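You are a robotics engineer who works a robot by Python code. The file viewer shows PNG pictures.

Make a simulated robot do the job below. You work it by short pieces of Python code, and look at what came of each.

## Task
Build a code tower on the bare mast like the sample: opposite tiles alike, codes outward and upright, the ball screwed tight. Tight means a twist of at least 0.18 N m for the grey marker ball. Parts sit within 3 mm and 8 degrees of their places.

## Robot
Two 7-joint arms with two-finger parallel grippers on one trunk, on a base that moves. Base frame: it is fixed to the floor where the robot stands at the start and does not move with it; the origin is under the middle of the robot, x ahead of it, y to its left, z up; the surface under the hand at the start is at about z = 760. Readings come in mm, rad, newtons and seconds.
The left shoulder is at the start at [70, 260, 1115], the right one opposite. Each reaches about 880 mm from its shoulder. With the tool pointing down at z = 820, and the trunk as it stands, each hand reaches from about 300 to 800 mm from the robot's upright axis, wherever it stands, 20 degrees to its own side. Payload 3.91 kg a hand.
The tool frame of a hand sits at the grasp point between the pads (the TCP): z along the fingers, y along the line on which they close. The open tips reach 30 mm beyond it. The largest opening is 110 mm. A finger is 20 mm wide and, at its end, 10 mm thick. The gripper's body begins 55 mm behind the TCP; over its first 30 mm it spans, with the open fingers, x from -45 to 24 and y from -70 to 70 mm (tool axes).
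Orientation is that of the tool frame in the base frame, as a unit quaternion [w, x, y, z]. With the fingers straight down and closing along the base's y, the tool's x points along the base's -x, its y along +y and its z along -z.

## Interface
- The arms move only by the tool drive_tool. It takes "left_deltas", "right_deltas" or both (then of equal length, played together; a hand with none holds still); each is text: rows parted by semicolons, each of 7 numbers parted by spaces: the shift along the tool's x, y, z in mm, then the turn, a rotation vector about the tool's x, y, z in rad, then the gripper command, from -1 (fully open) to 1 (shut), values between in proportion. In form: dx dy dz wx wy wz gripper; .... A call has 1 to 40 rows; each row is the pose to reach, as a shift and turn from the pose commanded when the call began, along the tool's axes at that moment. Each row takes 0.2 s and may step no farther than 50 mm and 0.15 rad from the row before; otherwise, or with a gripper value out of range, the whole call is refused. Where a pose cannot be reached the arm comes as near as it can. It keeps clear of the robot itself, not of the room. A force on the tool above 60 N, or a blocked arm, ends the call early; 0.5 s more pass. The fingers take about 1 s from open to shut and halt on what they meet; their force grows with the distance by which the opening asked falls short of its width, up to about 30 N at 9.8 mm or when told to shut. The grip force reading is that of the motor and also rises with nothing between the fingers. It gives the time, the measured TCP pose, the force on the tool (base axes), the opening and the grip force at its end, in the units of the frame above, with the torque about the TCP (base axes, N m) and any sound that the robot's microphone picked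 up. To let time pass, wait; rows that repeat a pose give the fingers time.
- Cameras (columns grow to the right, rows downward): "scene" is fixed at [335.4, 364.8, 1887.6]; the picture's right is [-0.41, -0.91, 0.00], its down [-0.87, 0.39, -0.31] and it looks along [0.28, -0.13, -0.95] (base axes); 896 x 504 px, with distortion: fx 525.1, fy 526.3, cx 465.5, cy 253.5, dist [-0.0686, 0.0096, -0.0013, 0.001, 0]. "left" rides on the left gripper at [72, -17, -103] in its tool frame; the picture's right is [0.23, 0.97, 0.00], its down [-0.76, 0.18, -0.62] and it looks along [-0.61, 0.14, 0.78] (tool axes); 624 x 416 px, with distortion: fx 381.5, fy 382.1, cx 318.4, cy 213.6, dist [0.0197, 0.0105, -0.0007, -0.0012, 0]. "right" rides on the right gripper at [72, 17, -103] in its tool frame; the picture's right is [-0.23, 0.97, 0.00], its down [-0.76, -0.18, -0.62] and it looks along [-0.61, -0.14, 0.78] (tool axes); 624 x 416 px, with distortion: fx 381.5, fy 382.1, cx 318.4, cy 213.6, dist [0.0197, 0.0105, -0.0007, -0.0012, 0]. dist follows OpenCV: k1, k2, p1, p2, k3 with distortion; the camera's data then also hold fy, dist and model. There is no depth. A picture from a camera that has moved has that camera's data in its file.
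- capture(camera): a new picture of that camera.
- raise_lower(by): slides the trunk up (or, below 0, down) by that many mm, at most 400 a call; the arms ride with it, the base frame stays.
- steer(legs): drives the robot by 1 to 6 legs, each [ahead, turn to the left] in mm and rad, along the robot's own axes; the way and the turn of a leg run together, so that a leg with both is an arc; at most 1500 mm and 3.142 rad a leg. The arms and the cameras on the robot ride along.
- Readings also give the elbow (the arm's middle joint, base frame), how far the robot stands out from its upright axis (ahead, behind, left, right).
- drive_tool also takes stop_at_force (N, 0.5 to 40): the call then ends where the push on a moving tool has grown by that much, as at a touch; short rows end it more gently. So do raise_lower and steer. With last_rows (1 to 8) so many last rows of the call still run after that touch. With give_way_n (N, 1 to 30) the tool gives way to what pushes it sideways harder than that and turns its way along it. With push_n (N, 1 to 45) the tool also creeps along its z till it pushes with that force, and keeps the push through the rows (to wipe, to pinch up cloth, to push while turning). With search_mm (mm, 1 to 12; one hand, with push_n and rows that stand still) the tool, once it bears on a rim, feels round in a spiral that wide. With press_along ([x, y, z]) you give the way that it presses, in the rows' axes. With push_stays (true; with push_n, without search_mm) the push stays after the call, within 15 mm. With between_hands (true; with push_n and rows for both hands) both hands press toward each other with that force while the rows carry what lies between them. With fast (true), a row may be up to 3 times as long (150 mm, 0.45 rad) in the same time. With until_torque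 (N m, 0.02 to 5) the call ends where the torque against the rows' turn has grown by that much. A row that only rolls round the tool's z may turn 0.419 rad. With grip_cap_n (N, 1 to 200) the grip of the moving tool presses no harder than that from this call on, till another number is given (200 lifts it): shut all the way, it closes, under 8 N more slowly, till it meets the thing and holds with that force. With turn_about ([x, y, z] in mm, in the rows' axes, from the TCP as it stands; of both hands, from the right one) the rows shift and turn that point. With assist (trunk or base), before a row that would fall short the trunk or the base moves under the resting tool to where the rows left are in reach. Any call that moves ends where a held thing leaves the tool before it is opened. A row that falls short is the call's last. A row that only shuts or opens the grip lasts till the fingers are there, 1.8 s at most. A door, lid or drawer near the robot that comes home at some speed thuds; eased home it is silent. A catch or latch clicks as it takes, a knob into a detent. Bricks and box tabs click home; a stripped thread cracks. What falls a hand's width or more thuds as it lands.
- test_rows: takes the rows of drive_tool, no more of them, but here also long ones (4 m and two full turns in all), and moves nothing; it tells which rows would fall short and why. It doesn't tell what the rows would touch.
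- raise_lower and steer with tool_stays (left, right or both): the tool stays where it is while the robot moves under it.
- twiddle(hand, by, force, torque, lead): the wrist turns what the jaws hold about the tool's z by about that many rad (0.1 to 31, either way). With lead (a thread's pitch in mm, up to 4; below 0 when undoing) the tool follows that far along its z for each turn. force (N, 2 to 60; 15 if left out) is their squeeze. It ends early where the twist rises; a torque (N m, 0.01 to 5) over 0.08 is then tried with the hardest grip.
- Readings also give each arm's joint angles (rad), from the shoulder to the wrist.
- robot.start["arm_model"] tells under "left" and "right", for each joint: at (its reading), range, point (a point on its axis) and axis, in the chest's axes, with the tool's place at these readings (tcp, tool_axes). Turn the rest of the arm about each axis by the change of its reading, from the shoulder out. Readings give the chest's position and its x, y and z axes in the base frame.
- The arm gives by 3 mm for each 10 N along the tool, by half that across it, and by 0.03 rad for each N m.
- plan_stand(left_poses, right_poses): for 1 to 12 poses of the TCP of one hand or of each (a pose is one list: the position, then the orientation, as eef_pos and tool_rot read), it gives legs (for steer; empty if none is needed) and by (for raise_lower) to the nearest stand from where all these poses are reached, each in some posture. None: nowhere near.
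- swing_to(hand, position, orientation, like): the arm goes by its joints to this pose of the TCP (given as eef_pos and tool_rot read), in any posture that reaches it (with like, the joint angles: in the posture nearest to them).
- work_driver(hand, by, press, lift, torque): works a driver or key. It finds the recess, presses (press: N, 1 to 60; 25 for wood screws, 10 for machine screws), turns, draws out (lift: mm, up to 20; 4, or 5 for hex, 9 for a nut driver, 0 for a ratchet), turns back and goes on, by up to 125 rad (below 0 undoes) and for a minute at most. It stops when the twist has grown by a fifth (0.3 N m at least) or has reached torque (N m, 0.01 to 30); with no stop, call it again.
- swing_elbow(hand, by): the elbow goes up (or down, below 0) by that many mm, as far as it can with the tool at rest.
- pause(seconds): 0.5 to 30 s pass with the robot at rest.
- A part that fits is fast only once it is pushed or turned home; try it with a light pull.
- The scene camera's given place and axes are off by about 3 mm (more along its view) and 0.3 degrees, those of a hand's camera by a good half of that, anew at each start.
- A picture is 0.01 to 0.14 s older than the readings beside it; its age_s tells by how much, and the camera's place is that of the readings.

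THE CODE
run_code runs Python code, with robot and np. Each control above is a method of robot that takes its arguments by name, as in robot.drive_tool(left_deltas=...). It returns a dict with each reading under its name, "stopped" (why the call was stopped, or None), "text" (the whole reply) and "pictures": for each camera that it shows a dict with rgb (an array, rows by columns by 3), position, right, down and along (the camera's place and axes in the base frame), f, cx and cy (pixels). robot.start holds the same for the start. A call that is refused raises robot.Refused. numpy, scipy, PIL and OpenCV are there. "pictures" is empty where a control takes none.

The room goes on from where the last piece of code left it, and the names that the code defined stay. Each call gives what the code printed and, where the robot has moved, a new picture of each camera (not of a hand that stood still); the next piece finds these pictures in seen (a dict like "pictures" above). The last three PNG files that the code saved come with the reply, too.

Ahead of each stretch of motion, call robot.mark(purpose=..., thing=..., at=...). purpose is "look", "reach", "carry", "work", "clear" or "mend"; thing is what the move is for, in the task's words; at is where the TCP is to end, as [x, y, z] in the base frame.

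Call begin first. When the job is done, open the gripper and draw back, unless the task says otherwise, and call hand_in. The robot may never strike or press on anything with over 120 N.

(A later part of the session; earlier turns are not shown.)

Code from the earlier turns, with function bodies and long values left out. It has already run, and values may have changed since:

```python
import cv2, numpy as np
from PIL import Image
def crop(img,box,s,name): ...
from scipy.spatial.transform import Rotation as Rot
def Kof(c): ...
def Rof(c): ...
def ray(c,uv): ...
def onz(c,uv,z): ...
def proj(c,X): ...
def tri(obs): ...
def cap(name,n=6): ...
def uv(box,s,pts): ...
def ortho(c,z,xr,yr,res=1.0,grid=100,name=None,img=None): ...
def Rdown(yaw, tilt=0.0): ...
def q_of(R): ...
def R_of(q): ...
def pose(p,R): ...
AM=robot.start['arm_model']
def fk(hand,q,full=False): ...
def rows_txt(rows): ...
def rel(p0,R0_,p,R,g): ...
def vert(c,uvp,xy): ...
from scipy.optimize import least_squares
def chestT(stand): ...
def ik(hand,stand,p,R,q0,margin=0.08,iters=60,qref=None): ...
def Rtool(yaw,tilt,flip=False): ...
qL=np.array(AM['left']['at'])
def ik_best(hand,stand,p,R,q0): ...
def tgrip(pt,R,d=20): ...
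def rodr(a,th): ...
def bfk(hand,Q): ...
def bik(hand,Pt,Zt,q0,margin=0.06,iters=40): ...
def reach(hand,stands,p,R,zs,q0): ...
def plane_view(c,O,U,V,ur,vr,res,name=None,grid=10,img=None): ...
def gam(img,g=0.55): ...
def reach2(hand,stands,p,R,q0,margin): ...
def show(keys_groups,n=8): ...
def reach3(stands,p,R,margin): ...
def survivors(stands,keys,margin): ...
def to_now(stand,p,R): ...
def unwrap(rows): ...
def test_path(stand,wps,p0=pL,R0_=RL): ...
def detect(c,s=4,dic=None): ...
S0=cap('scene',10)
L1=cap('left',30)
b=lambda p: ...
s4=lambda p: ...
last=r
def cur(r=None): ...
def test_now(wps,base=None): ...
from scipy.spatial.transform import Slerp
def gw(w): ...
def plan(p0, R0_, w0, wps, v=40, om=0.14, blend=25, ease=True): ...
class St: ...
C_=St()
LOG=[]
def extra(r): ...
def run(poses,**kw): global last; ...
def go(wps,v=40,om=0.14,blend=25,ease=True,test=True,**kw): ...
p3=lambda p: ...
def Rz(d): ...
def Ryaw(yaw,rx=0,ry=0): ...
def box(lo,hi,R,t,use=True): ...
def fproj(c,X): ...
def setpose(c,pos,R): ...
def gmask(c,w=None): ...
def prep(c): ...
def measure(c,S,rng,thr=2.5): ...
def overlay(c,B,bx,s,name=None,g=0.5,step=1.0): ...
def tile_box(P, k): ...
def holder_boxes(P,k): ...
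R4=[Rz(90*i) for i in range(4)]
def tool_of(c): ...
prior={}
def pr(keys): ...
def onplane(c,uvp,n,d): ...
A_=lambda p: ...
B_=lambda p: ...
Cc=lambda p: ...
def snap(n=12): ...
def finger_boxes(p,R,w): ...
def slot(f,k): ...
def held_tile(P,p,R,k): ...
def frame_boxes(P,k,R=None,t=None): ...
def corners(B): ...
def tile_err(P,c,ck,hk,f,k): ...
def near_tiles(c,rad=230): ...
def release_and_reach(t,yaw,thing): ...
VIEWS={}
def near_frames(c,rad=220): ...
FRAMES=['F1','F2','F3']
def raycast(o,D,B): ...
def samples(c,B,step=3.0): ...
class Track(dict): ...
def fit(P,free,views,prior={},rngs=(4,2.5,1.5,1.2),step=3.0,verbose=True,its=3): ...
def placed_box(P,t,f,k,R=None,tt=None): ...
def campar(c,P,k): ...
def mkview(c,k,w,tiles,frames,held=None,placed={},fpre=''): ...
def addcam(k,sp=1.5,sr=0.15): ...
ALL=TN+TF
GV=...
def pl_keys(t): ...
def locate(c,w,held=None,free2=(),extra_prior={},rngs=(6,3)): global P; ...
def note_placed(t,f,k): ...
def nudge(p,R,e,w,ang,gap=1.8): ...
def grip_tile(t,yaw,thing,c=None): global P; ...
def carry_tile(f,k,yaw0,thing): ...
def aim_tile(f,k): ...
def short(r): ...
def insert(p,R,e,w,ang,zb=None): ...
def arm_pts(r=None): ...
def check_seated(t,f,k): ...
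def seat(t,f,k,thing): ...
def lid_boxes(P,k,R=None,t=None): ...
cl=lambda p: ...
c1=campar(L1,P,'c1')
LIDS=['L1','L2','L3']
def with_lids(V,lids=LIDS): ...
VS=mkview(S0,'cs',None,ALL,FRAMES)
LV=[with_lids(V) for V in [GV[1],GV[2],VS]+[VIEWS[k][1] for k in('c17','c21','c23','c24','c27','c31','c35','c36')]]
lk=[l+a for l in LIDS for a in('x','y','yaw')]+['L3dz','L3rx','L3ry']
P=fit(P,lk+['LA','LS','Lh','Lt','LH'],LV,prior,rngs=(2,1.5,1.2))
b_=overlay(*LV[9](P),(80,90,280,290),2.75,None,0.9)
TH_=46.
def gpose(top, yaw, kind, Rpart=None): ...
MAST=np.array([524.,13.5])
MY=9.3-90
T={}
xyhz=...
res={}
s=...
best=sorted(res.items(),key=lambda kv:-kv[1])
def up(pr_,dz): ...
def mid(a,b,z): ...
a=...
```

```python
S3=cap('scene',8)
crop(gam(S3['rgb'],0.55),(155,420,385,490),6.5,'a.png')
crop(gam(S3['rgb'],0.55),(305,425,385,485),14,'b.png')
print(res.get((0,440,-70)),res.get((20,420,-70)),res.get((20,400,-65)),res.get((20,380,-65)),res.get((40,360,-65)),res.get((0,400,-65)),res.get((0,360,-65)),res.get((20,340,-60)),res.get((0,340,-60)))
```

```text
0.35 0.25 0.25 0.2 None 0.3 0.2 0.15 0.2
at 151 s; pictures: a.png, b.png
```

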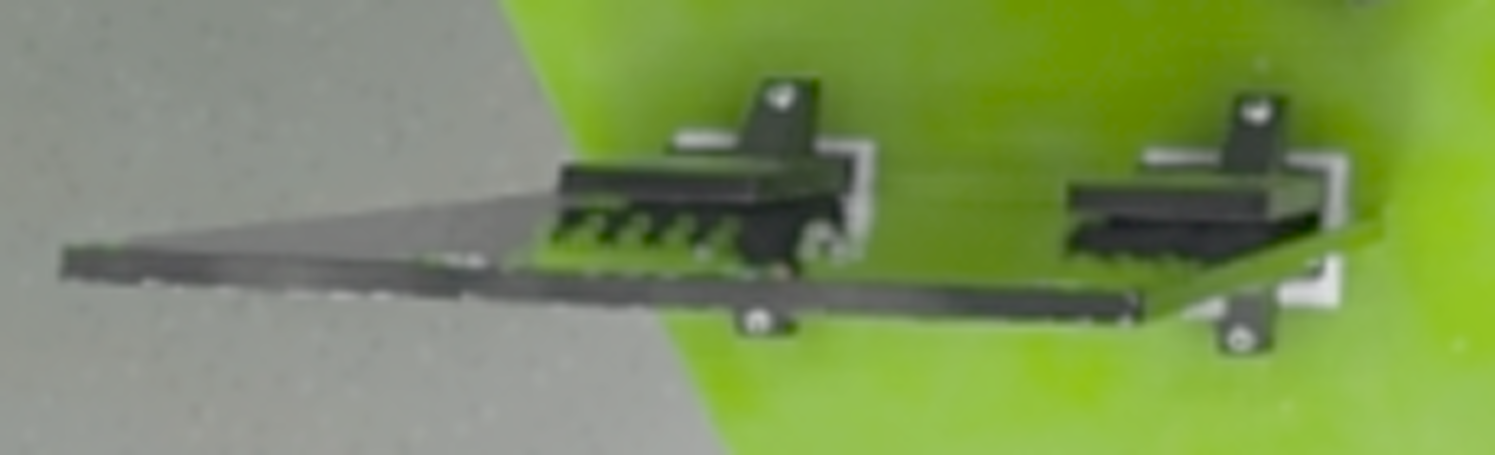

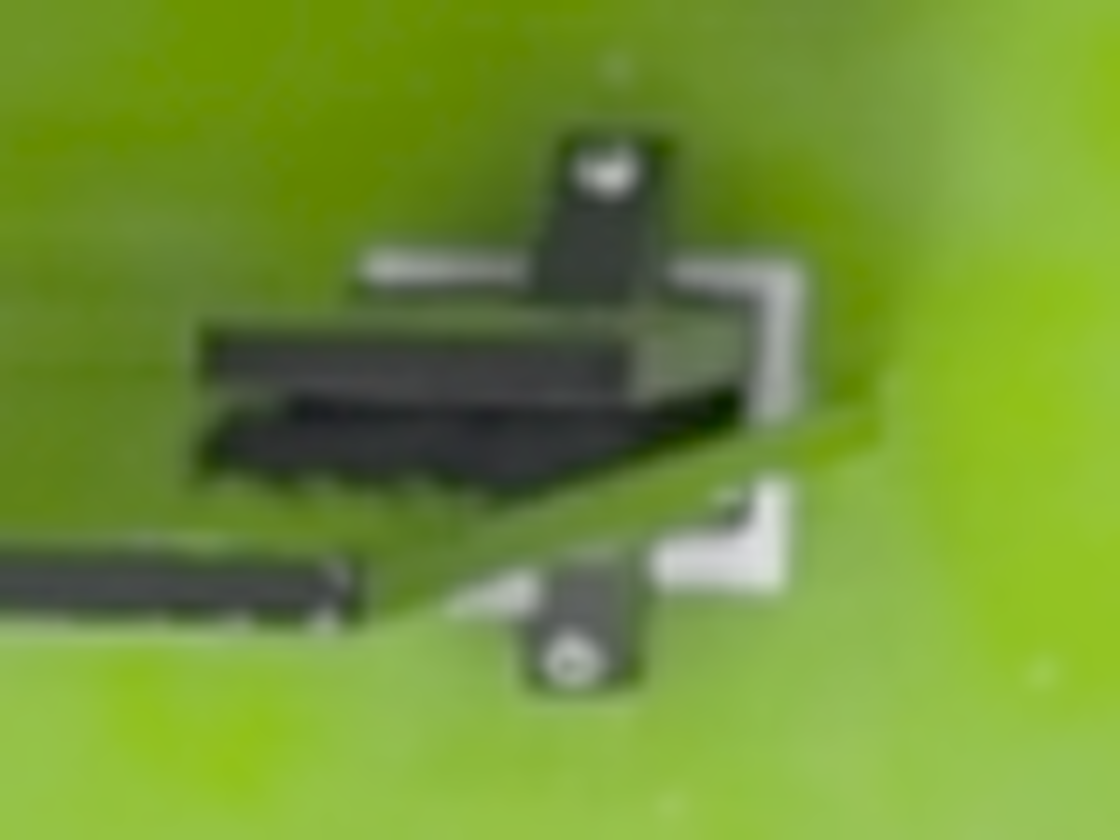

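```python
pb=uv((305,425),14,[(878,420),(362,598)])
for zb in (765,775):
    foot=onz(S3,pb[0],zb);top=vert(S3,pb[1],foot[:2]);far=onz(S3,uv((155,420),6.5,[(62,262)])[0],top[2]);print(foot,top,far)
PAN=(top,far)
def seg_dist(a,b,pts):
    t=np.clip(((pts-a)@(b-a))/((b-a)@(b-a)),0,1);return np.linalg.norm(pts-(a+t[:,None]*(b-a)),axis=1).min()
pan=np.array([top+(far-top)*s-[0,0,dz] for s in np.linspace(0,1,15) for dz in np.linspace(0,300,16)])
def clear(stand,q):
    c,Rc=chestT(stand);p,_,pts,_=fk('left',q,True);W=c+pts@Rc.T
    return [round(seg_dist(W[i],W[j],pan)) for i,j in((1,3),(3,4),(4,6))],W[3].round(0)
for stand in [(0,440,-70,1115),(0,400,-66,1115),(10,380,-65,1115),(0,400,-66,1165)]:
    print(stand)
    for kk in('F1','F2','F3','L1','L2','L3','ball'):
        q,e,el=ik_best('left',stand,*T[kk],np.array([0.9,2.3,-1.6,1.5,-0.5,0,-1]));print('   ',kk,round(e),q.round(2),clear(stand,q))
```

```text
[357.909 572.971 765.   ] [ 356.924  573.072 1069.415] [ 465.002  802.662 1069.415]
[357.708 571.116 775.   ] [ 356.732  571.217 1076.703] [ 463.847  798.761 1076.703]
(0, 440, -70, 1115)
    F1 0 [ 0.8   1.75 -1.49  1.26 -0.15  0.76 -1.91] ([79, 225, 416], array([ 615.,  615., 1142.]))
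    F2 0 [ 1.16  1.78 -2.    0.97  0.09  0.84 -1.64] ([68, 199, 384], array([ 603.,  641., 1124.]))
    F3 0 [ 0.86  1.59 -1.42  0.94 -0.25  0.48 -1.57] ([85, 249, 464], array([ 631.,  574., 1105.]))
    L1 0 [ 1.22  2.01 -2.1   1.33 -0.14 -0.19 -0.88] ([55, 140, 294], array([ 555.,  710., 1147.]))
    L2 0 [ 0.91  1.82 -1.69  1.43 -0.43 -0.46 -0.54] ([74, 206, 374], array([ 601.,  642., 1152.]))
    L3 0 [ 0.58  1.99 -1.76  1.8  -0.12 -0.62 -0.39] ([86, 212, 274], array([ 579.,  655., 1219.]))
    ball 0 [-0.86  2.26 -1.01  1.53  0.43  0.47 -2.91] ([136, 355, 410], array([ 618.,  401., 1248.]))
(0, 400, -66, 1115)
    F1 0 [ 0.76  1.71 -1.39  1.23 -0.25  0.8  -2.  ] ([90, 220, 418], array([ 607.,  606., 1135.]))
    F2 0 [ 1.09  1.72 -1.95  0.92  0.11  0.89 -1.64] ([80, 201, 383], array([ 599.,  624., 1119.]))
    F3 0 [ 0.88  1.55 -1.34  0.91 -0.35  0.5  -1.68] ([99, 247, 466], array([ 625.,  564., 1096.]))
    L1 0 [ 1.16  1.95 -2.09  1.27 -0.09 -0.14 -0.87] ([63, 144, 293], array([ 552.,  690., 1146.]))
    L2 0 [ 0.89  1.8  -1.65  1.41 -0.41 -0.43 -0.6 ] ([82, 198, 371], array([ 591.,  635., 1147.]))
    L3 0 [ 0.63  1.98 -1.76  1.77 -0.11 -0.58 -0.48] ([90, 197, 270], array([ 563.,  658., 1211.]))
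    ball 0 [-0.91  2.29 -1.    1.51  0.49  0.47 -2.92] ([154, 360, 410], array([ 619.,  388., 1243.]))
(10, 380, -65, 1115)
    F1 0 [ 0.76  1.74 -1.42  1.28 -0.21  0.79 -1.99] ([102, 225, 418], array([ 610.,  603., 1141.]))
    F2 0 [ 1.1   1.75 -1.95  0.95  0.1   0.89 -1.67] ([92, 205, 384], array([ 601.,  621., 1122.]))
    F3 0 [ 0.87  1.58 -1.37  0.98 -0.3   0.49 -1.65] ([110, 249, 465], array([ 628.,  566., 1103.]))
    L1 0 [ 1.2   1.97 -2.1   1.28 -0.09 -0.13 -0.91] ([70, 143, 293], array([ 550.,  687., 1144.]))
    L2 0 [ 0.9   1.82 -1.68  1.44 -0.38 -0.44 -0.62] ([93, 202, 371], array([ 593.,  631., 1151.]))
    L3 0 [ 0.56  1.99 -1.77  1.78 -0.03 -0.58 -0.49] ([103, 209, 269], array([ 570.,  643., 1218.]))
    ball 0 [-0.95  2.31 -1.04  1.54  0.56  0.43 -2.92] ([165, 374, 412], array([ 629.,  370., 1241.]))
(0, 400, -66, 1165)
    F1 0 [ 0.87  1.63 -1.64  1.16 -0.07  0.8  -1.95] ([119, 239, 416], array([ 615.,  591., 1157.]))
    F2 56 [ 1.94  1.75 -2.49  0.89 -0.41  0.9  -2.08] ([99, 195, 392], array([ 593.,  629., 1124.]))
    F3 0 [ 0.88  1.47 -1.57  0.82 -0.09  0.54 -1.53] ([124, 261, 462], array([ 629.,  545., 1121.]))
    L1 0 [ 0.15  1.7  -1.77  1.16  0.35 -0.21 -0.35] ([123, 239, 300], array([ 609.,  604., 1183.]))
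    L2 0 [ 0.8   1.7  -1.74  1.33 -0.27 -0.42 -0.53] ([118, 230, 373], array([ 606.,  611., 1173.]))
    L3 0 [ 0.36  1.84 -1.71  1.68  0.05 -0.61 -0.39] ([132, 235, 274], array([ 594.,  620., 1230.]))
    ball 0 [-1.04  2.23 -0.86  1.45  0.45  0.42 -2.92] ([174, 371, 413], array([ 632.,  394., 1254.]))
at 151 s; pictures: none, as the robot has not moved
```

```python
xyhz=[(x,y,h,z) for x in range(-40,81,20) for y in range(260,441,20) for h in range(-80,-39,5) for z in(1115,1140,1165,1190)]
s=xyhz;res={}
for m in (0.1,0.15,0.2,0.25,0.3):
    s=survivors(s,['M960','F3','M822','L1','L2','M1010','M1060','M890','F1','F2','F3h','L3'],m)
    for r in s: res[tuple(int(a) for a in r)]=m
    if not len(s): break
def nominal_clear(stand,key,lift=0):
    c,Rc=chestT(stand);sh=c+Rc@np.array([69.8,259.9,0]);p,R=T[key];w=p-190*R[:,2]
    d=w-sh;L=np.linalg.norm(d);d/=L;l1,l2=380,300
    a=min((l1*l1-l2*l2+L*L)/(2*L),l1);h=np.sqrt(max(l1*l1-a*a,0));upv=np.array([0,0,1.])-d[2]*d;upv/=np.linalg.norm(upv);lf=np.cross(upv,d)
    return [round(seg_dist(sh,sh+a*d+h*(np.cos(t)*upv+np.sin(t)*lf),pan)) for t in np.radians([0,45,90])]
rows=[(k,v,nominal_clear(k,'L1'),nominal_clear(k,'F2')) for k,v in res.items()]
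for m in(0.15,0.2,0.25,0.3):
    for r in sorted([r for r in rows if r[1]==m],key=lambda r:-r[2][1])[:6]: print(r)
for p_,R_,r in LOG[::4]:
    W=arm_pts(r);sh,el,wr=W[1],W[3],W[5];d=(wr-sh)/np.linalg.norm(wr-sh);upv=np.array([0,0,1.])-d[2]*d;upv/=np.linalg.norm(upv);lf=np.cross(upv,d)
    print(p_[:2].round(0),round(np.degrees(np.arctan2((el-sh)@lf,(el-sh)@upv))),end='; ')
```

```text
((80, 380, -60, 1190), 0.15, [155, 127, 56], [161, 142, 107])
((80, 440, -70, 1190), 0.15, [150, 127, 55], [154, 139, 107])
((60, 440, -75, 1190), 0.15, [157, 125, 56], [165, 142, 106])
((80, 360, -55, 1190), 0.15, [152, 124, 54], [158, 138, 104])
((60, 420, -70, 1190), 0.15, [155, 123, 55], [162, 140, 105])
((60, 400, -65, 1190), 0.15, [153, 122, 54], [160, 138, 103])
((80, 420, -65, 1190), 0.2, [148, 125, 54], [152, 137, 105])
((80, 400, -60, 1190), 0.2, [145, 122, 52], [149, 134, 102])
((60, 440, -70, 1190), 0.2, [146, 120, 51], [151, 132, 99])
((80, 340, -50, 1190), 0.2, [149, 120, 52], [155, 135, 100])
((60, 380, -60, 1190), 0.2, [150, 119, 52], [157, 135, 100])
((40, 420, -70, 1190), 0.2, [149, 116, 51], [157, 133, 99])
((80, 440, -65, 1190), 0.25, [138, 121, 50], [140, 129, 101])
((80, 380, -55, 1190), 0.25, [143, 120, 50], [147, 131, 99])
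((60, 420, -65, 1190), 0.25, [144, 118, 49], [148, 130, 97])
((60, 400, -60, 1190), 0.25, [141, 116, 48], [146, 127, 95])
((80, 360, -50, 1190), 0.25, [140, 116, 48], [145, 127, 95])
((40, 440, -70, 1190), 0.25, [141, 113, 46], [146, 125, 93])
((80, 420, -60, 1190), 0.3, [136, 119, 49], [138, 127, 98])
((80, 400, -55, 1190), 0.3, [134, 116, 46], [137, 124, 95])
((60, 440, -65, 1190), 0.3, [135, 115, 45], [138, 123, 93])
((80, 440, -60, 1190), 0.3, [127, 115, 46], [129, 120, 94])
((60, 420, -60, 1190), 0.3, [133, 113, 44], [136, 121, 91])
((80, 380, -50, 1190), 0.3, [132, 113, 44], [135, 121, 91])
[668. 488.] 46; [838. 371.] 49; [805. 340.] 41; [706. 265.] 45; [725. 573.] 15; [866. 340.] 49; [905. 496.] 12; [923. 436.] 13; [638. 633.] 18; [692. 339.] 7; [885. 457.] 11; [946. 330.] 14; [989. 321.] 18; [651. 560.] 30; [678. 412.] 35;
at 151 s; pictures: none, as the robot has not moved
```

```python
xyhz=[(x,y,h,z) for x in range(40,161,20) for y in range(280,461,20) for h in range(-80,-39,5) for z in(1190,1215,1240,1265) if np.hypot(x-312,y-675)>345]
s=xyhz;res={}
for m in (0.1,0.15,0.2,0.25,0.3):
    s=survivors(s,['M960','F3','M822','L1','L2','M1010','M1060','M890','F1','F2','F3h','L3','ball'],m)
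    for r in s: res[tuple(int(a) for a in r)]=m
    if not len(s): break
def nominal_clear(stand,key):
    c,Rc=chestT(stand);sh=c+Rc@np.array([69.8,259.9,0]);p,R=T[key];w=p-190*R[:,2]
    d=w-sh;L=np.linalg.norm(d);d/=L;l1,l2=380,300
    a=min((l1*l1-l2*l2+L*L)/(2*L),l1);h=np.sqrt(max(l1*l1-a*a,0));upv=np.array([0,0,1.])-d[2]*d;upv/=np.linalg.norm(upv);lf=np.cross(upv,d)
    return [round(seg_dist(sh,sh+a*d+h*(np.cos(t)*upv+np.sin(t)*lf),pan)) for t in np.radians([45,65,90])]
rows=[(k,v,nominal_clear(k,'L1')) for k,v in res.items()]
for m in(0.15,0.2,0.25,0.3):
    for r in sorted([r for r in rows if r[1]==m],key=lambda r:-r[2][1])[:7]: print(r,[round(float(reach3([r[0]],*T[k],0.1)[0])) for k in('B','Bh')])
```

```text
((160, 360, -50, 1265), 0.15, [197, 139, 74]) [0, 0]
((160, 340, -45, 1265), 0.15, [193, 137, 74]) [0, 0]
((140, 360, -50, 1265), 0.15, [190, 136, 74]) [0, 0]
((100, 360, -55, 1265), 0.15, [179, 133, 79]) [0, 0]
((120, 320, -45, 1265), 0.15, [179, 133, 79]) [0, 0]
((120, 340, -50, 1265), 0.15, [183, 133, 78]) [0, 0]
((140, 300, -40, 1265), 0.15, [182, 133, 78]) [0, 0]
((160, 320, -40, 1265), 0.2, [188, 136, 74]) [0, 0]
((140, 340, -45, 1265), 0.2, [185, 135, 75]) [0, 0]
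((120, 380, -55, 1265), 0.2, [185, 134, 75]) [0, 0]
((100, 400, -60, 1265), 0.2, [180, 133, 76]) [0, 0]
((120, 360, -50, 1265), 0.2, [182, 133, 75]) [0, 0]
((140, 320, -40, 1265), 0.2, [180, 133, 75]) [0, 0]
((100, 380, -55, 1265), 0.2, [177, 132, 76]) [0, 0]
((160, 360, -45, 1265), 0.25, [191, 139, 73]) [0, 0]
((160, 340, -40, 1265), 0.25, [187, 137, 73]) [0, 0]
((140, 360, -45, 1265), 0.25, [184, 136, 73]) [0, 0]
((120, 380, -50, 1265), 0.25, [180, 134, 73]) [0, 0]
((100, 360, -50, 1265), 0.25, [174, 131, 75]) [0, 0]
((80, 400, -60, 1265), 0.25, [172, 130, 76]) [0, 0]
((120, 320, -40, 1265), 0.25, [172, 130, 75]) [0, 0]
((160, 360, -40, 1265), 0.3, [185, 138, 72]) [0, 0]
((140, 360, -40, 1265), 0.3, [177, 134, 71]) [0, 0]
((140, 340, -40, 1265), 0.3, [179, 133, 73]) [0, 0]
((100, 400, -55, 1265), 0.3, [176, 132, 73]) [0, 0]
((120, 360, -45, 1265), 0.3, [176, 132, 72]) [0, 0]
((120, 380, -45, 1265), 0.3, [175, 132, 71]) [0, 0]
((100, 380, -50, 1265), 0.3, [172, 130, 72]) [0, 0]
at 151 s; pictures: none, as the robot has not moved
```

```python
def tp(stand,wps):
    c,Rc=chestT(stand);c0=np.array(last['chest position']);R0c=np.array(last['chest axes']).T
    return test_now([(c0+R0c@Rc.T@(p-c),R0c@Rc.T@R) for p,R in wps])[:170]
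st0=(np.array([760,400,950.]),Rdown(-250))
for stand in [(100,390,-55,1265),(80,400,-60,1240),(60,400,-62,1215),(120,360,-48,1240)]:
    print(stand,nominal_clear(stand,'L1'),res.get(stand))
    for a,zl in(('F1','M822'),('F3','M960'),('L1','M890'),('L3','M822')):
        print('  ',a,tp(stand,[st0,up(T[a],80),T[a],up(T[a],80),mid(T[a],T['M1060'],1030),T['M1060'],T['M1010'],T['M960'],T[zl]]))
    print('   ball',tp(stand,[st0,(np.array([795,460,900]),Rdown(-150)),(np.array([795,460,812]),Rdown(-150)),(np.array([795,460,900]),Rdown(-150)),(np.r_[MAST,1060],Rdown(-150)),(np.r_[MAST,1010],Rdown(-150))]))
    for kk in('F3','L1','M1060','M960','M822'):
        q,e,el=ik_best('left',stand,*T[kk],np.array([0.3,2.0,-1.,1.5,-0.5,0,-1]));print('     ',kk,round(e),q.round(2),clear(stand,q))
```

```text
(100, 390, -55, 1265) [177, 132, 74] None
   F1 every row is in reach
   F3 left hand would fall short: row 2, 3, 4, 6, 7, 8, 9 (row 2: joint 1 at its end (1 is at the shoulder); short by 3.0 mm and 0.017 rad; another posture of the arm reaches t
   L1 left hand would fall short: row 6, 7, 8, 9 (row 6: joint 4 at its end (1 is at the shoulder); short by 353.0 mm and 0.681 rad; another posture of the arm reaches the last
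   L3 left hand would fall short: row 5, 6, 7, 8, 9 (row 5: joint 4 at its end (1 is at the shoulder); short by 101.0 mm and 0.227 rad; another posture of the arm reaches the l
   ball left hand would fall short: row 3, 5, 6 (row 3: joint 1 at its end (1 is at the shoulder); short by 12.0 mm and 0.0 rad; another posture of the arm reaches the last pose;
      F3 0 [ 0.48  1.27 -1.01  1.13 -0.22  0.18 -1.8 ] ([187, 288, 473], array([ 687.,  621., 1152.]))
      L1 0 [ 0.26  1.54 -1.63  1.37  0.29 -0.48 -0.72] ([195, 265, 305], array([ 667.,  691., 1224.]))
      M1060 3 [ 0.41 -0.32 -0.    2.25  0.03 -1.93  2.69] ([179, 300, 408], array([354., 272., 949.]))
      M960 109 [-1.07  2.49  0.68  2.27 -0.35 -0.61 -0.8 ] ([209, 444, 444], array([ 693.,  372., 1393.]))
      M822 0 [ 0.55  0.61 -1.05  1.86 -0.37 -0.9  -1.97] ([165, 290, 398], array([617., 444., 995.]))
(80, 400, -60, 1240) [158, 121, 67] 0.2
   F1 every row is in reach
   F3 every row is in reach
   L1 left hand would fall short: row 6, 8, 9 (row 6: joint 4 at its end (1 is at the shoulder); short by 342.0 mm and 0.663 rad; another posture of the arm reaches the last po
   L3 left hand would fall short: row 5, 6, 7, 8, 9 (row 5: joint 4 at its end (1 is at the shoulder); short by 102.0 mm and 0.227 rad; another posture of the arm reaches the l
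   ball every row is in reach
      F3 0 [ 0.42  1.39 -1.07  1.14 -0.12  0.23 -1.66] ([173, 293, 470], array([ 685.,  608., 1160.]))
      L1 0 [ 0.26  1.61 -1.75  1.37  0.34 -0.45 -0.59] ([179, 275, 307], array([ 668.,  660., 1224.]))
      M1060 0 [-1.04  2.49  0.9   2.28 -0.7  -0.61 -0.52] ([193, 461, 464], array([ 664.,  332., 1384.]))
      M960 56 [-1.07  2.49  0.53  2.24 -0.18 -0.67 -0.85] ([193, 435, 435], array([ 671.,  332., 1365.]))
      M822 0 [ 0.42  0.65 -0.76  1.93 -0.56 -0.93 -1.93] ([148, 272, 401], array([599., 447., 963.]))
(60, 400, -62, 1215) [135, 106, 59] None
   F1 every row is in reach
   F3 every row is in reach
   L1 left hand would fall short: row 6, 9 (row 6: joint 4 at its end (1 is at the shoulder); short by 275.0 mm and 0.524 rad; another posture of the arm reaches the last pose;
   L3 left hand would fall short: row 5, 6, 7, 8, 9 (row 5: joint 4 at its end (1 is at the shoulder); short by 84.0 mm and 0.192 rad; another posture of the arm reaches the la
   ball left hand would fall short: row 5, 6 (row 5: joint 1, 2 at its end (1 is at the shoulder); short by 43.0 mm and 0.0 rad; another posture of the arm reaches the last pose;
      F3 0 [ 0.42  1.44 -1.06  1.1  -0.12  0.3  -1.62] ([154, 284, 468], array([ 671.,  596., 1153.]))
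      L1 0 [ 0.26  1.66 -1.78  1.34  0.34 -0.39 -0.53] ([160, 269, 306], array([ 654.,  645., 1217.]))
      M1060 0 [-0.87  2.44  0.74  2.28 -0.6  -0.52 -0.55] ([181, 451, 457], array([ 639.,  349., 1392.]))
      M960 10 [-1.07  2.49  0.55  2.23 -0.25 -0.71 -0.78] ([181, 432, 435], array([ 648.,  311., 1340.]))
      M822 0 [ 0.42  0.71 -0.66  1.98 -0.72 -0.91 -1.8 ] ([139, 273, 406], array([597., 442., 953.]))
(120, 360, -48, 1240) [164, 124, 66] None
   F1 left hand would fall short: row 3, 4, 6, 7, 8, 9 (row 3: joint 1 at its end (1 is at the shoulder); short by 44.0 mm and 0.0 rad; another posture of the arm reaches the l
   F3 left hand would fall short: row 3, 4, 6, 7, 8, 9 (row 3: joint 1 at its end (1 is at the shoulder); short by 73.0 mm and 0.0 rad; another posture of the arm reaches the l
   L1 left hand would fall short: row 5, 6, 7, 8, 9 (row 5: joint 4 at its end (1 is at the shoulder); short by 23.0 mm and 0.035 rad; another posture of the arm reaches the la
   L3 left hand would fall short: row 5, 6, 7, 8, 9 (row 5: joint 4 at its end (1 is at the shoulder); short by 142.0 mm and 0.332 rad; another posture of the arm reaches the l
   ball left hand would fall short: row 3, 5, 6 (row 3: joint 1 at its end (1 is at the shoulder); short by 3.0 mm and 0.0 rad; another posture of the arm reaches the last pose; 
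      F3 0 [ 0.54  1.21 -0.88  1.22 -0.42  0.09 -1.92] ([164, 267, 476], array([ 682.,  642., 1118.]))
      L1 0 [ 0.33  1.57 -1.51  1.48  0.19 -0.48 -0.88] ([174, 238, 301], array([ 649.,  727., 1212.]))
      M1060 85 [-1.07  2.49  1.    2.32 -0.55 -0.51 -0.72] ([186, 447, 448], array([ 707.,  411., 1377.]))
      M960 127 [-1.07  2.49  0.81  2.33 -0.42 -0.58 -0.82] ([186, 431, 431], array([ 709.,  412., 1371.]))
      M822 0 [ 0.57  0.51 -1.03  1.92 -0.53 -0.97 -1.93] ([151, 286, 403], array([613., 443., 960.]))
at 151 s; pictures: scene
```

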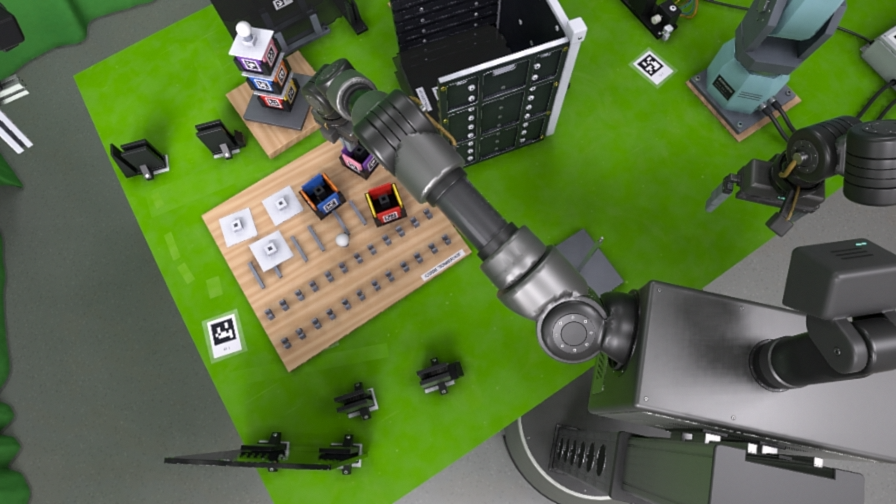

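```python
import copy
AM0=copy.deepcopy(AM)
def survivors_up(stands,keys,m):
    AM['left']['range'][1][0]=1.35-m
    try: return survivors(stands,keys,m)
    finally: AM['left']['range'][1][0]=AM0['left']['range'][1][0]
xyhz=[(x,y,h,z) for x in range(-40,101,20) for y in range(300,521,20) for h in range(-95,-54,5) for z in(1140,1165,1190,1215) if np.hypot(x-312,y-675)>345]
s=xyhz;res={}
for m in (0.1,0.15,0.2,0.25,0.3):
    s=survivors_up(s,['M960','F3','M822','L1','L2','M1010','M1060','M890','F1','F2','F3h','L3','ball'],m)
    for r in s: res[tuple(int(a) for a in r)]=m
    if not len(s): break
rows=[(k,v,nominal_clear(k,'L1')) for k,v in res.items()]
for m in(0.15,0.2,0.25,0.3):
    for r in sorted([r for r in rows if r[1]==m],key=lambda r:-r[2][1])[:7]: print(r,[round(float(reach3([r[0]],*T[k],0.1)[0])) for k in('B','Bh')])
```

```text
((20, 460, -85, 1215), 0.15, [126, 102, 69]) [0, 0]
((20, 460, -85, 1190), 0.15, [112, 88, 56]) [0, 0]
((20, 480, -90, 1190), 0.15, [111, 87, 57]) [0, 0]
((20, 460, -85, 1165), 0.15, [99, 74, 45]) [0, 0]
((0, 420, -80, 1165), 0.15, [97, 73, 48]) [0, 0]
((0, 440, -85, 1165), 0.15, [96, 73, 49]) [0, 0]
((20, 480, -90, 1165), 0.15, [97, 73, 44]) [0, 0]
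((20, 480, -85, 1190), 0.2, [109, 85, 50]) [0, 0]
((0, 520, -90, 1190), 0.2, [97, 75, 41]) [0, 0]
((20, 480, -85, 1165), 0.2, [94, 71, 38]) [0, 0]
((0, 440, -80, 1165), 0.2, [91, 67, 39]) [0, 0]
((0, 460, -85, 1165), 0.2, [91, 67, 40]) [0, 0]
((0, 480, -90, 1165), 0.2, [90, 66, 40]) [0, 0]
((20, 480, -85, 1140), 0.2, [79, 55, 27]) [0, 0]
((0, 480, -85, 1165), 0.25, [86, 64, 34]) [0, 0]
((0, 500, -90, 1165), 0.25, [85, 62, 34]) [0, 0]
((0, 520, -95, 1165), 0.25, [83, 60, 33]) [0, 0]
((0, 460, -80, 1140), 0.25, [72, 49, 20]) [0, 0]
((0, 480, -85, 1140), 0.25, [72, 48, 21]) [0, 0]
((0, 500, -90, 1140), 0.25, [71, 47, 20]) [0, 0]
((0, 520, -95, 1140), 0.25, [69, 46, 20]) [0, 0]
((0, 500, -85, 1165), 0.3, [83, 62, 28]) [0, 0]
((0, 520, -90, 1165), 0.3, [82, 60, 28]) [0, 0]
((0, 500, -85, 1140), 0.3, [67, 45, 15]) [0, 0]
((0, 520, -90, 1140), 0.3, [66, 44, 14]) [0, 0]
((0, 520, -85, 1140), 0.3, [64, 44, 10]) [0, 0]
((-20, 520, -85, 1140), 0.3, [59, 38, 5]) [0, 0]
at 151 s; pictures: none, as the robot has not moved
```

```python
via1=lambda yw:(np.array([820,330,980.]),Rtool(yw,TH_,True))
via2=(np.array([640,110,1080.]),Rtool(MY,TH_,True))
for stand in [(20,460,-85,1215),(20,470,-85,1200),(10,450,-83,1200),(20,460,-85,1190),(30,450,-85,1215)]:
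    print(stand,nominal_clear(stand,'L1'))
    for a,zl,yw in(('F1','M822',-88),('F2','M890',-75),('F3','M960',-65),('L1','M890',-55),('L2','M890',-55),('L3','M822',-55)):
        print('  ',a,tp(stand,[st0,up(T[a],80),T[a],up(T[a],80),via1(yw),via2,T['M1060'],T['M1010'],T['M960'],T[zl],(T[zl][0]+[0,60,60],T[zl][1]),via1(-60),up(T['L3'],80)]))
    print('   ball',tp(stand,[st0,(np.array([795,460,900]),Rdown(-150)),(np.array([795,460,812]),Rdown(-150)),(np.array([795,460,900]),Rdown(-150)),(np.array([680,150,1050]),Rdown(-150)),(np.r_[MAST,1060],Rdown(-150)),(np.r_[MAST,1010],Rdown(-150))]))
```

```text
(20, 460, -85, 1215) [126, 102, 69]
   F1 every row is in reach
   F2 every row is in reach
   F3 every row is in reach
   L1 every row is in reach
   L2 every row is in reach
   L3 every row is in reach
   ball every row is in reach
(20, 470, -85, 1200) [116, 92, 58]
   F1 left hand would fall short: row 10 (row 10: joint 1 at its end (1 is at the shoulder); short by 17.0 mm and 0.0 rad; another posture of the arm reaches the last pose; wit
   F2 every row is in reach
   F3 every row is in reach
   L1 every row is in reach
   L2 every row is in reach
   L3 left hand would fall short: row 10 (row 10: joint 1 at its end (1 is at the shoulder); short by 18.0 mm and 0.0 rad; another posture of the arm reaches the last pose; wit
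   ball every row is in reach
(10, 450, -83, 1200) [114, 91, 61]
   F1 every row is in reach
   F2 every row is in reach
   F3 every row is in reach
   L1 every row is in reach
   L2 every row is in reach
   L3 every row is in reach
   ball every row is in reach
(20, 460, -85, 1190) [112, 88, 56]
   F1 left hand would fall short: row 10 (row 10: joint 1 at its end (1 is at the shoulder); short by 7.0 mm and 0.0 rad; another posture of the arm reaches the last pose; with
   F2 every row is in reach
   F3 every row is in reach
   L1 every row is in reach
   L2 every row is in reach
   L3 left hand would fall short: row 10 (row 10: joint 1 at its end (1 is at the shoulder); short by 7.0 mm and 0.0 rad; another posture of the arm reaches the last pose; with
   ball every row is in reach
(30, 450, -85, 1215) [132, 106, 73]
   F1 left hand would fall short: row 10, 11 (row 10: joint 1 at its end (1 is at the shoulder); short by 35.0 mm and 0.0 rad; another posture of the arm reaches the last pose;
   F2 every row is in reach
   F3 every row is in reach
   L1 every row is in reach
   L2 every row is in reach
   L3 every row is in reach
   ball every row is in reach
at 151 s; pictures: scene
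```

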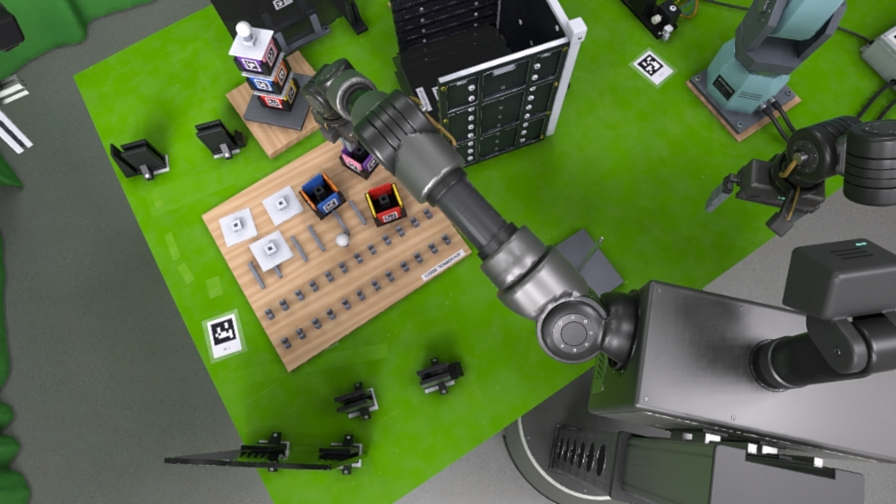

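```python
def arc(st_,a,t):
    x,y,h=st_;hr=np.radians(h)
    ch=a if abs(t)<1e-6 else 2*a/t*np.sin(t/2)
    return (x+ch*np.cos(hr+t/2),y+ch*np.sin(hr+t/2),h+np.degrees(t))
print(last['robot x, y, heading'],last['chest position'])
s0=(last['robot x, y, heading'][0],last['robot x, y, heading'][1],np.degrees(np.arctan2(last['chest axes'][0][1],last['chest axes'][0][0])))
def endp(x):
    s1=arc(s0,x[0],x[1]);return np.array(arc(s1,x[2],x[3]))
sol=least_squares(lambda x:np.r_[endp(x)-[15,455,-84],0.01*(x[0]+200)],[-200,-0.66,-300,-0.16]).x;print(s0,sol,endp(sol))
LEGS=[[float(sol[0]),float(sol[1])],[float(sol[2]),float(sol[3])]]
sts=[arc(s0,sol[0]*f,sol[1]*f) for f in np.linspace(0,1,7)];sts+=[arc(sts[-1],sol[2]*f,sol[3]*f) for f in np.linspace(0,1,7)[1:]]
PRE=(T['F1'][0]+Rz(-92.7)@[-15,0,55],T['F1'][1])
c0=np.array(last['chest position']);R0c=np.array(last['chest axes']).T
def inrobot(st_,p,R):
    c,Rc=chestT(tuple(st_)+(c0[2]+95,));return c0+R0c@Rc.T@(p-c),R0c@Rc.T@R
print(test_now([inrobot(s,*PRE) for s in sts]))
```

```text
[186.5, -0.4, -0.642] [190.3, -0.2, 1114.1]
(186.5, -0.4, np.float64(-36.845834863630266)) [-200.      -0.637 -300.435   -0.186] [ 15. 455. -84.]
every row is in reach
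at 151 s; pictures: scene
```

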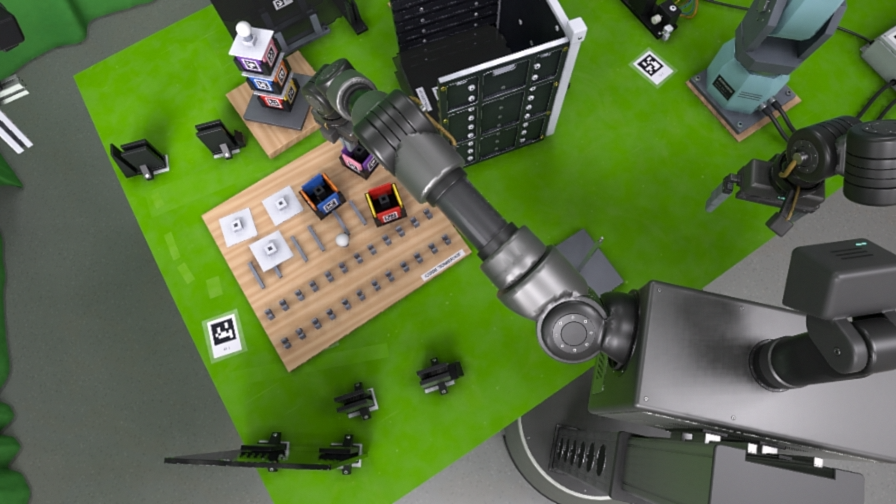

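```python
robot.mark(purpose='clear',thing='purple tile',at=(C_.p+[0,0,95]).tolist())
run([(C_.p,C_.R,14)])
r=robot.raise_lower(by=95);last=r;C_.p=C_.p+[0,0,95];print(short(r),r['chest position'])
robot.mark(purpose='reach',thing='frame with red and yellow tiles',at=PRE[0].tolist())
go([(PRE[0],PRE[1],27)])
print(last['left_joint angles'],last['left_elbow'])
c=snap(12);k,V,p,R=locate(c,27)
```

```text
t 151.7 p [998.1 365.6 836.9] F [0.1, -0.2, 0.0] w 13.7 stop None | cmd [997.1 365.2 838.2] []
t 153.5 p [998.  365.3 931.7] F [-1.4, -0.2, -0.5] w 13.7 stop None [190.8, 0.7, 1208.6]
t 156.0 p [838.3 370.5 890.4] F [0.4, 0.6, 0.2] w 26.9 stop None | cmd [836.7 369.9 893. ] []
[-0.08, 1.752, -1.103, 1.267, 0.351, 1.08, -2.084] [642.4, 459.3, 1251.7]
  fit n/px [(1280, 0.26)]
  c53 tool [837.58 370.65 894.26] vs cmd [0.88 0.77 1.26] [ 0.05  0.08 -0.64]
at 156 s; pictures: scene, right, left
```

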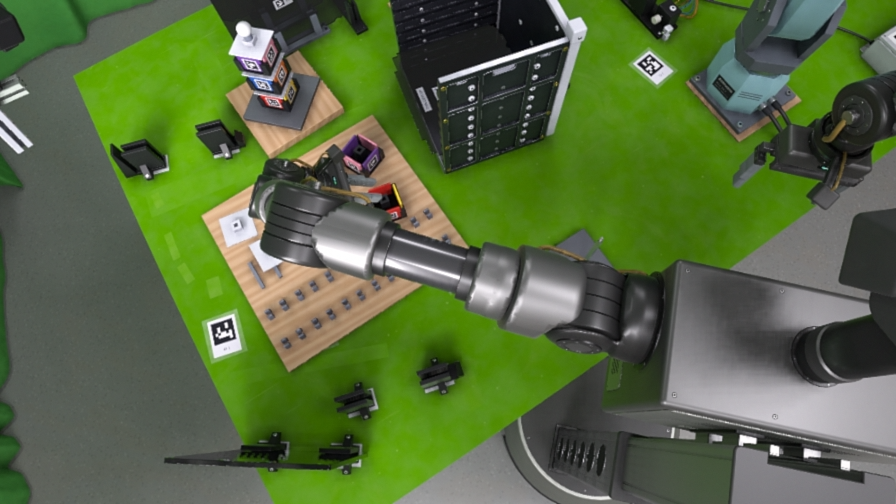

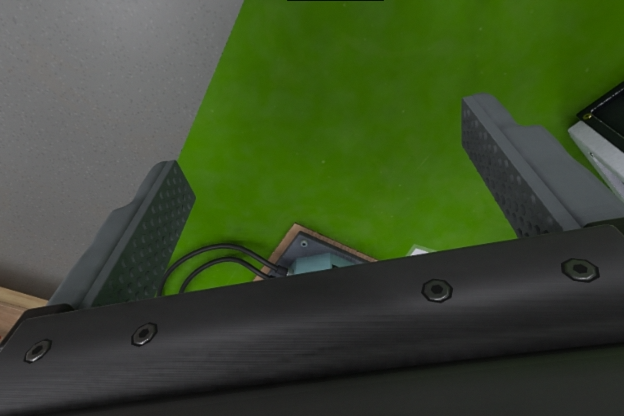

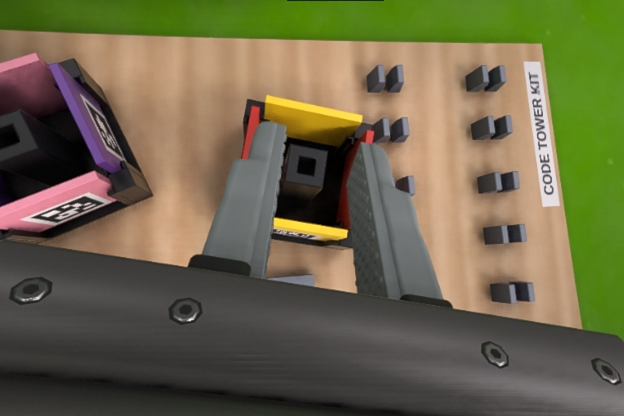

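```python
C_.p,C_.R=p,R
robot.mark(purpose='reach',thing='frame with red and yellow tiles',at=p.tolist())
r=robot.steer(legs=LEGS,tool_stays='left');last=r;print(r['text'])
print(seg_dist(arm_pts()[1],arm_pts()[3],pan))
```

```text
time: 158.7
left_eef_pos: [838.6, 370.0, 891.3]
left_tool_rot: [-0.285, -0.633, 0.668, -0.27]
left_contact_force: [-0.4, 0.6, -0.3]
left_wrist_torque: [-0.01, 0.05, 0.0]
left_grip_width: 26.9
left_finger_force: 0.0
left_joint angles: [0.48, 1.719, -1.876, 1.107, 0.813, 1.079, -1.735]
left_elbow: [649.1, 438.2, 1228.1]
right_eef_pos: [370.1, -193.9, 1209.1]
right_tool_rot: [-0.003, 0.395, 0.919, 0.0]
right_contact_force: [-0.7, -0.4, 0.8]
right_wrist_torque: [-0.02, 0.0, -0.05]
right_grip_width: 109.9
right_finger_force: 0.1
right_joint angles: [2.278, 0.045, -1.346, 2.021, -1.428, 0.74, -2.599]
right_elbow: [212.9, -393.8, 1462.3]
trunk travel left (down, up): [-719.0, 221.0]
robot x, y, heading: [147.0, 37.3, -0.814]
stands out: [437.0, 284.0, 894.0, 323.0]
chest position: [151.5, 34.8, 1208.4]
chest axes: [[0.6874, -0.7263, -0.0003], [0.7263, 0.6874, -0.0005], [0.0005, 0.0001, 1.0]]
cut short: leg 1
336.9094307094634
at 159 s; pictures: scene, right
```

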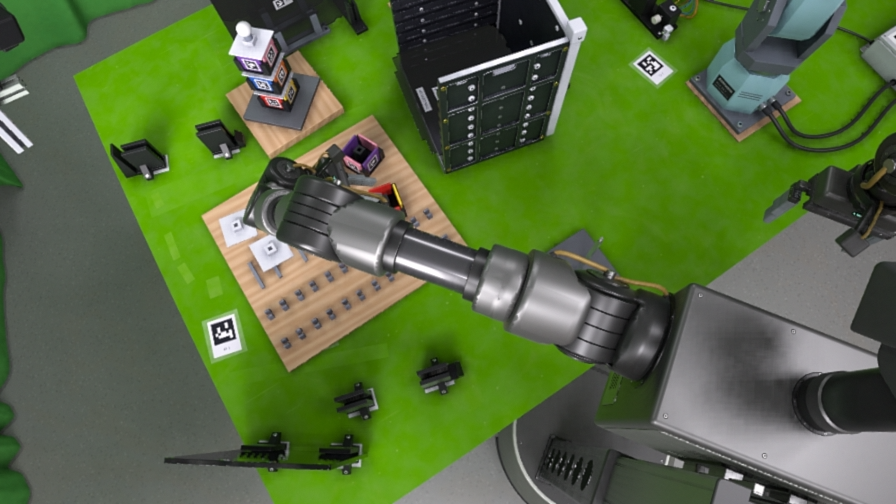

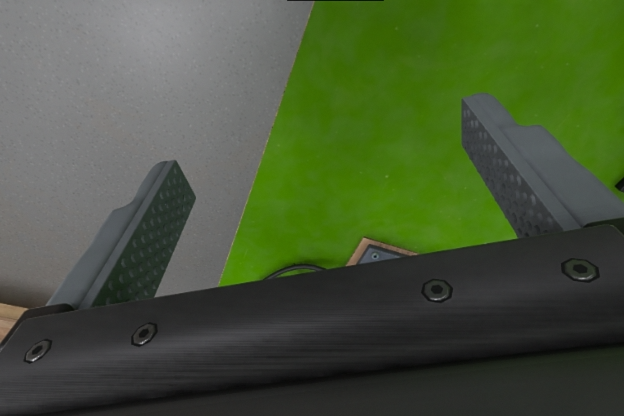

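```python
def stand_now():
    return (last['robot x, y, heading'][0],last['robot x, y, heading'][1],np.degrees(np.arctan2(last['chest axes'][0][1],last['chest axes'][0][0])))
def follow(q,stand,p,R,n=8):
    c,Rc=chestT(stand);pt=Rc.T@(np.array(p)-c);Rt=Rc.T@R
    for i in range(n):
        pp,RRr,pts,axs=fk('left',q,True)
        e=np.r_[(pt-pp)/300,Rot.from_matrix(Rt@RRr.T).as_rotvec()];J=np.r_[np.cross(axs,pp-pts).T/300,axs.T]
        q=q+J.T@np.linalg.solve(J@J.T+1e-4*np.eye(6),e)
    return q,np.linalg.svd(J)[1][-1]
s0=stand_now()
def plan_legs(s0,a0):
    f=lambda x:np.r_[np.array(arc(arc(s0,x[0],x[1]),x[2],x[3]))-[15,455,-84],0.01*(x[0]-a0)]
    return least_squares(f,[a0,-0.5,-300,-0.16]).x
for a0 in(-145,-280):
    sol=plan_legs(s0,a0);print(sol)
    sts=[arc(s0,sol[0]*f,sol[1]*f) for f in np.linspace(0,1,13)];sts+=[arc(sts[-1],sol[2]*f,sol[3]*f) for f in np.linspace(0,1,13)[1:]]
    q=np.array(last['left_joint angles'])
    for i,s in enumerate(sts):
        q,sv=follow(q,tuple(s)+(1208.5,),*cur())
        if i%3==0: print(np.round(s,0),q.round(2),round(sv,3),clear(tuple(s)+(1208.5,),q))
```

```text
[-145.      -0.461 -299.966   -0.192]
[147.  37. -47.] [ 0.47  1.71 -1.86  1.1   0.8   1.09 -1.73] 0.092 ([333, 351, 400], array([ 646.,  439., 1226.]))
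[124.  65. -53.] [ 1.06  1.77 -2.44  1.02  0.85  1.11 -1.67] 0.102 ([326, 342, 398], array([ 639.,  436., 1214.]))
[104.  95. -60.] [ 1.29  1.87 -2.6   1.    0.74  1.16 -1.72] 0.157 ([317, 331, 400], array([ 628.,  437., 1210.]))
[ 87. 128. -66.] [ 1.4   1.98 -2.67  0.96  0.69  1.19 -1.74] 0.191 ([310, 322, 400], array([ 621.,  437., 1205.]))
[ 75. 162. -73.] [ 1.47  2.08 -2.7   0.92  0.65  1.22 -1.74] 0.208 ([303, 315, 400], array([ 614.,  437., 1198.]))
[ 55. 234. -76.] [ 1.38  2.04 -2.65  1.02  0.67  1.08 -1.69] 0.212 ([279, 311, 399], array([ 619.,  469., 1212.]))
[ 38. 307. -79.] [ 1.29  1.99 -2.58  1.08  0.67  0.96 -1.63] 0.207 ([250, 309, 400], array([ 624.,  498., 1222.]))
[ 25. 381. -81.] [ 1.21  1.94 -2.5   1.13  0.66  0.86 -1.58] 0.194 ([217, 306, 402], array([ 629.,  525., 1228.]))
[ 15. 455. -84.] [ 1.13  1.89 -2.41  1.15  0.62  0.78 -1.53] 0.178 ([184, 301, 404], array([ 634.,  551., 1230.]))
[-280.      -0.656 -168.614    0.003]
[147.  37. -47.] [ 0.47  1.71 -1.86  1.1   0.8   1.09 -1.73] 0.092 ([333, 351, 400], array([ 646.,  439., 1226.]))
[103.  92. -56.] [ 1.15  1.78 -2.5   1.    0.81  1.12 -1.66] 0.112 ([313, 331, 398], array([ 631.,  443., 1211.]))
[ 69. 153. -65.] [ 1.37  1.91 -2.63  0.96  0.69  1.15 -1.69] 0.167 ([293, 313, 399], array([ 617.,  451., 1204.]))
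[ 45. 219. -75.] [ 1.46  2.02 -2.67  0.93  0.64  1.15 -1.69] 0.197 ([275, 300, 399], array([ 608.,  460., 1198.]))
[ 32. 287. -84.] [ 1.5   2.14 -2.69  0.91  0.62  1.14 -1.67] 0.214 ([258, 290, 398], array([ 602.,  471., 1195.]))
[ 28. 329. -84.] [ 1.41  2.08 -2.65  1.    0.63  1.03 -1.63] 0.221 ([243, 295, 399], array([ 612.,  494., 1209.]))
[ 24. 371. -84.] [ 1.32  2.02 -2.59  1.07  0.64  0.93 -1.6 ] 0.216 ([225, 299, 400], array([ 620.,  515., 1219.]))
[ 19. 413. -84.] [ 1.23  1.96 -2.51  1.12  0.64  0.85 -1.56] 0.2 ([205, 301, 402], array([ 628.,  533., 1226.]))
[ 15. 455. -84.] [ 1.14  1.89 -2.41  1.15  0.62  0.78 -1.53] 0.179 ([184, 301, 404], array([ 634.,  551., 1230.]))
at 159 s; pictures: none, as the robot has not moved
```

```python
def selfmotion(q,stand,p,R,sgn,n=60,ds=0.06):
    out=[];prev=None;rg=np.array(AM['left']['range'])
    for i in range(n):
        q,sv=follow(q,stand,p,R,3)
        pp,RRr,pts,axs=fk('left',q,True);J=np.r_[np.cross(axs,pp-pts).T/300,axs.T];nv=np.linalg.svd(J)[2][-1]
        nv=nv*(np.sign(nv@prev) if prev is not None else sgn*np.sign(nv[2]));prev=nv
        out.append((q.copy(),sv))
        if (q<rg[:,0]).any() or (q>rg[:,1]).any(): break
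        q=q+ds*nv
    return out
stand=stand_now()+(1208.5,)
SM=selfmotion(np.array(last['left_joint angles']),stand,*cur(),1,90)
for q,sv in SM[::6]: print(q.round(2),round(sv,3),clear(stand,q)[1])
sol=plan_legs(s0,-200);print(sol)
sts=[arc(s0,sol[0]*f,sol[1]*f) for f in np.linspace(0,1,13)];sts+=[arc(sts[-1],sol[2]*f,sol[3]*f) for f in np.linspace(0,1,13)[1:]]
for j in range(12,len(SM),12):
    q=SM[j][0];tr=[]
    for s in sts: q,sv=follow(q,tuple(s)+(1208.5,),*cur());tr.append(np.r_[q,sv])
    tr=np.array(tr);print(j,'max step',np.abs(np.diff(tr[:,:7],axis=0)).max().round(3),'min sv',tr[:,7].min().round(3),'end',q.round(2),clear(tuple(sts[-1])+(1208.5,),q))
```

```text
[ 0.47  1.71 -1.86  1.1   0.8   1.09 -1.73] 0.092 [ 646.  439. 1226.]
[ 0.29  1.67 -1.78  1.02  1.03  1.05 -1.56] 0.067 [ 654.  432. 1215.]
[ 0.06  1.64 -1.63  0.94  1.2   1.01 -1.43] 0.063 [ 658.  427. 1203.]
[-0.19  1.62 -1.42  0.89  1.29  0.98 -1.35] 0.082 [ 661.  425. 1195.]
[-0.46  1.61 -1.19  0.86  1.34  0.97 -1.31] 0.113 [ 662.  423. 1190.]
[-0.72  1.6  -0.95  0.83  1.38  0.95 -1.27] 0.133 [ 662.  422. 1187.]
[-0.98  1.6  -0.7   0.82  1.41  0.94 -1.25] 0.121 [ 663.  421. 1184.]
[-200.      -0.541 -246.452   -0.112]
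12 max step 0.522 min sv 0.02 end [-0.36  1.13 -0.71 -0.1   1.69  1.27 -0.36] ([153, 264, 421], array([ 609.,  488., 1034.]))
24 max step 0.322 min sv 0.041 end [-0.36  1.13 -0.71 -0.1   1.69  1.28 -0.37] ([153, 264, 421], array([ 609.,  488., 1033.]))
36 max step 0.118 min sv 0.071 end [-0.38  1.14 -0.76 -0.1   1.69  1.21 -0.36] ([151, 262, 421], array([ 609.,  492., 1035.]))
at 159 s; pictures: none, as the robot has not moved
```

```python
def follow_path(q,stand,poses):
    tr=[]
    for p,R,*_ in poses: q,sv=follow(q,stand,p,R);tr.append(np.r_[q,sv])
    return np.array(tr)
def box_dist(X,lo,hi): return np.linalg.norm(np.maximum(0,np.maximum(np.array(lo)-X,X-np.array(hi))),axis=-1)
def hand_pts(p,R):
    L=[(x,y,z) for x in(-45,24) for y in(-70,70) for z in(-55,-125)]+[(x,y,30) for x in(-10,10) for y in(-25,25)]+[(100,-20,-118),(66,-20,-100)]
    return p+np.array(L,float)@R.T
def room(stand,q):
    c,Rc=chestT(stand);p,R,pts,_=fk('left',q,True);W=c+pts@Rc.T;H=hand_pts(c+Rc@p,Rc@R)
    A=np.concatenate([np.linspace(W[i],W[j],8) for i,j in((1,3),(3,4),(4,5),(5,6))])
    ch=min(box_dist(H,(850,-120,760),(1200,185,1140)).min(),box_dist(A,(850,-120,760),(1200,185,1140)).min()-58)
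    ms=min(box_dist(H,(520,9,760),(528,17,992)).min(),box_dist(A,(520,9,760),(528,17,992)).min()-58)
    pn=np.linalg.norm(A[:,None]-pan[None],axis=2).min()-58
    return np.array([ch,ms,pn,H[:,2].min()])
q0=np.array(last['left_joint angles']);p0,R0_=cur();c_,Rc_=chestT(stand)
sol=plan_legs(s0,-240);print(sol)
sts=[arc(s0,sol[0]*f,sol[1]*f) for f in np.linspace(0,1,13)];sts+=[arc(sts[-1],sol[2]*f,sol[3]*f) for f in np.linspace(0,1,13)[1:]]
fin=tuple(sts[-1])+(1208.5,)
for pr_,yw in(((200,620,920),-30),((200,620,920),-46),((190,640,920),-10),((260,600,920),-46)):
    pt=np.r_[(c_+Rc_@[pr_[0],pr_[1],0])[:2],pr_[2]];Rt=Rtool(yw+s0[2],TH_,True)
    tr=follow_path(q0,stand,plan(p0,R0_,0,[(pt,Rt,0)],v=10,om=0.04));q=tr[-1,:7]
    rm=np.min([room(tuple(s)+(1208.5,),q) for s in sts],0)
    cf,Rf_=chestT(fin);pp,RRr=fk('left',q)
    tr2=follow_path(q,fin,plan(cf+Rf_@pp,Rf_@RRr,0,[(PRE[0],PRE[1],0)],v=10,om=0.04))
    print(pr_,yw,'tuck',q.round(2),'sv',tr[:,7].min().round(3),'room',rm.round(0),'ends',(cf+Rf_@pp).round(0),'then',tr2[-1].round(2),tr2[:,7].min().round(3),test_now([(pt,Rt)])[:40])
```

```text
[-240.      -0.598 -207.533   -0.055]
(200, 620, 920) -30 tuck [ 0.22  2.   -1.8   1.87  0.74  0.53 -1.94] sv 0.111 room [ 70. 170. 154. 892.] ends [653. 321. 920.] then [ 0.92  1.78 -2.53  1.05  1.05  0.63 -1.23  0.1 ] 0.097 every row is in reach
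(200, 620, 920) -46 tuck [ 0.11  1.98 -1.67  1.74  0.69  0.75 -2.06] sv 0.108 room [ 40. 174. 155. 892.] ends [653. 321. 920.] then [ 0.94  1.79 -2.51  1.07  1.    0.65 -1.27  0.11] 0.106 every row is in reach
(190, 640, 920) -10 tuck [ 0.34  2.03 -1.96  1.96  0.79  0.27 -1.78] sv 0.107 room [ 71. 192. 153. 892.] ends [671. 333. 920.] then [ 0.92  1.78 -2.54  1.05  1.06  0.62 -1.23  0.1 ] 0.095 every row is in reach
(260, 600, 920) -46 tuck [ 0.06  1.97 -1.43  1.8   0.51  0.67 -2.04] sv 0.109 room [ 28. 128. 157. 892.] ends [639. 259. 920.] then [ 0.91  1.76 -2.55  1.04  1.09  0.61 -1.21  0.09] 0.089 every row is in reach
at 159 s; pictures: scene
```

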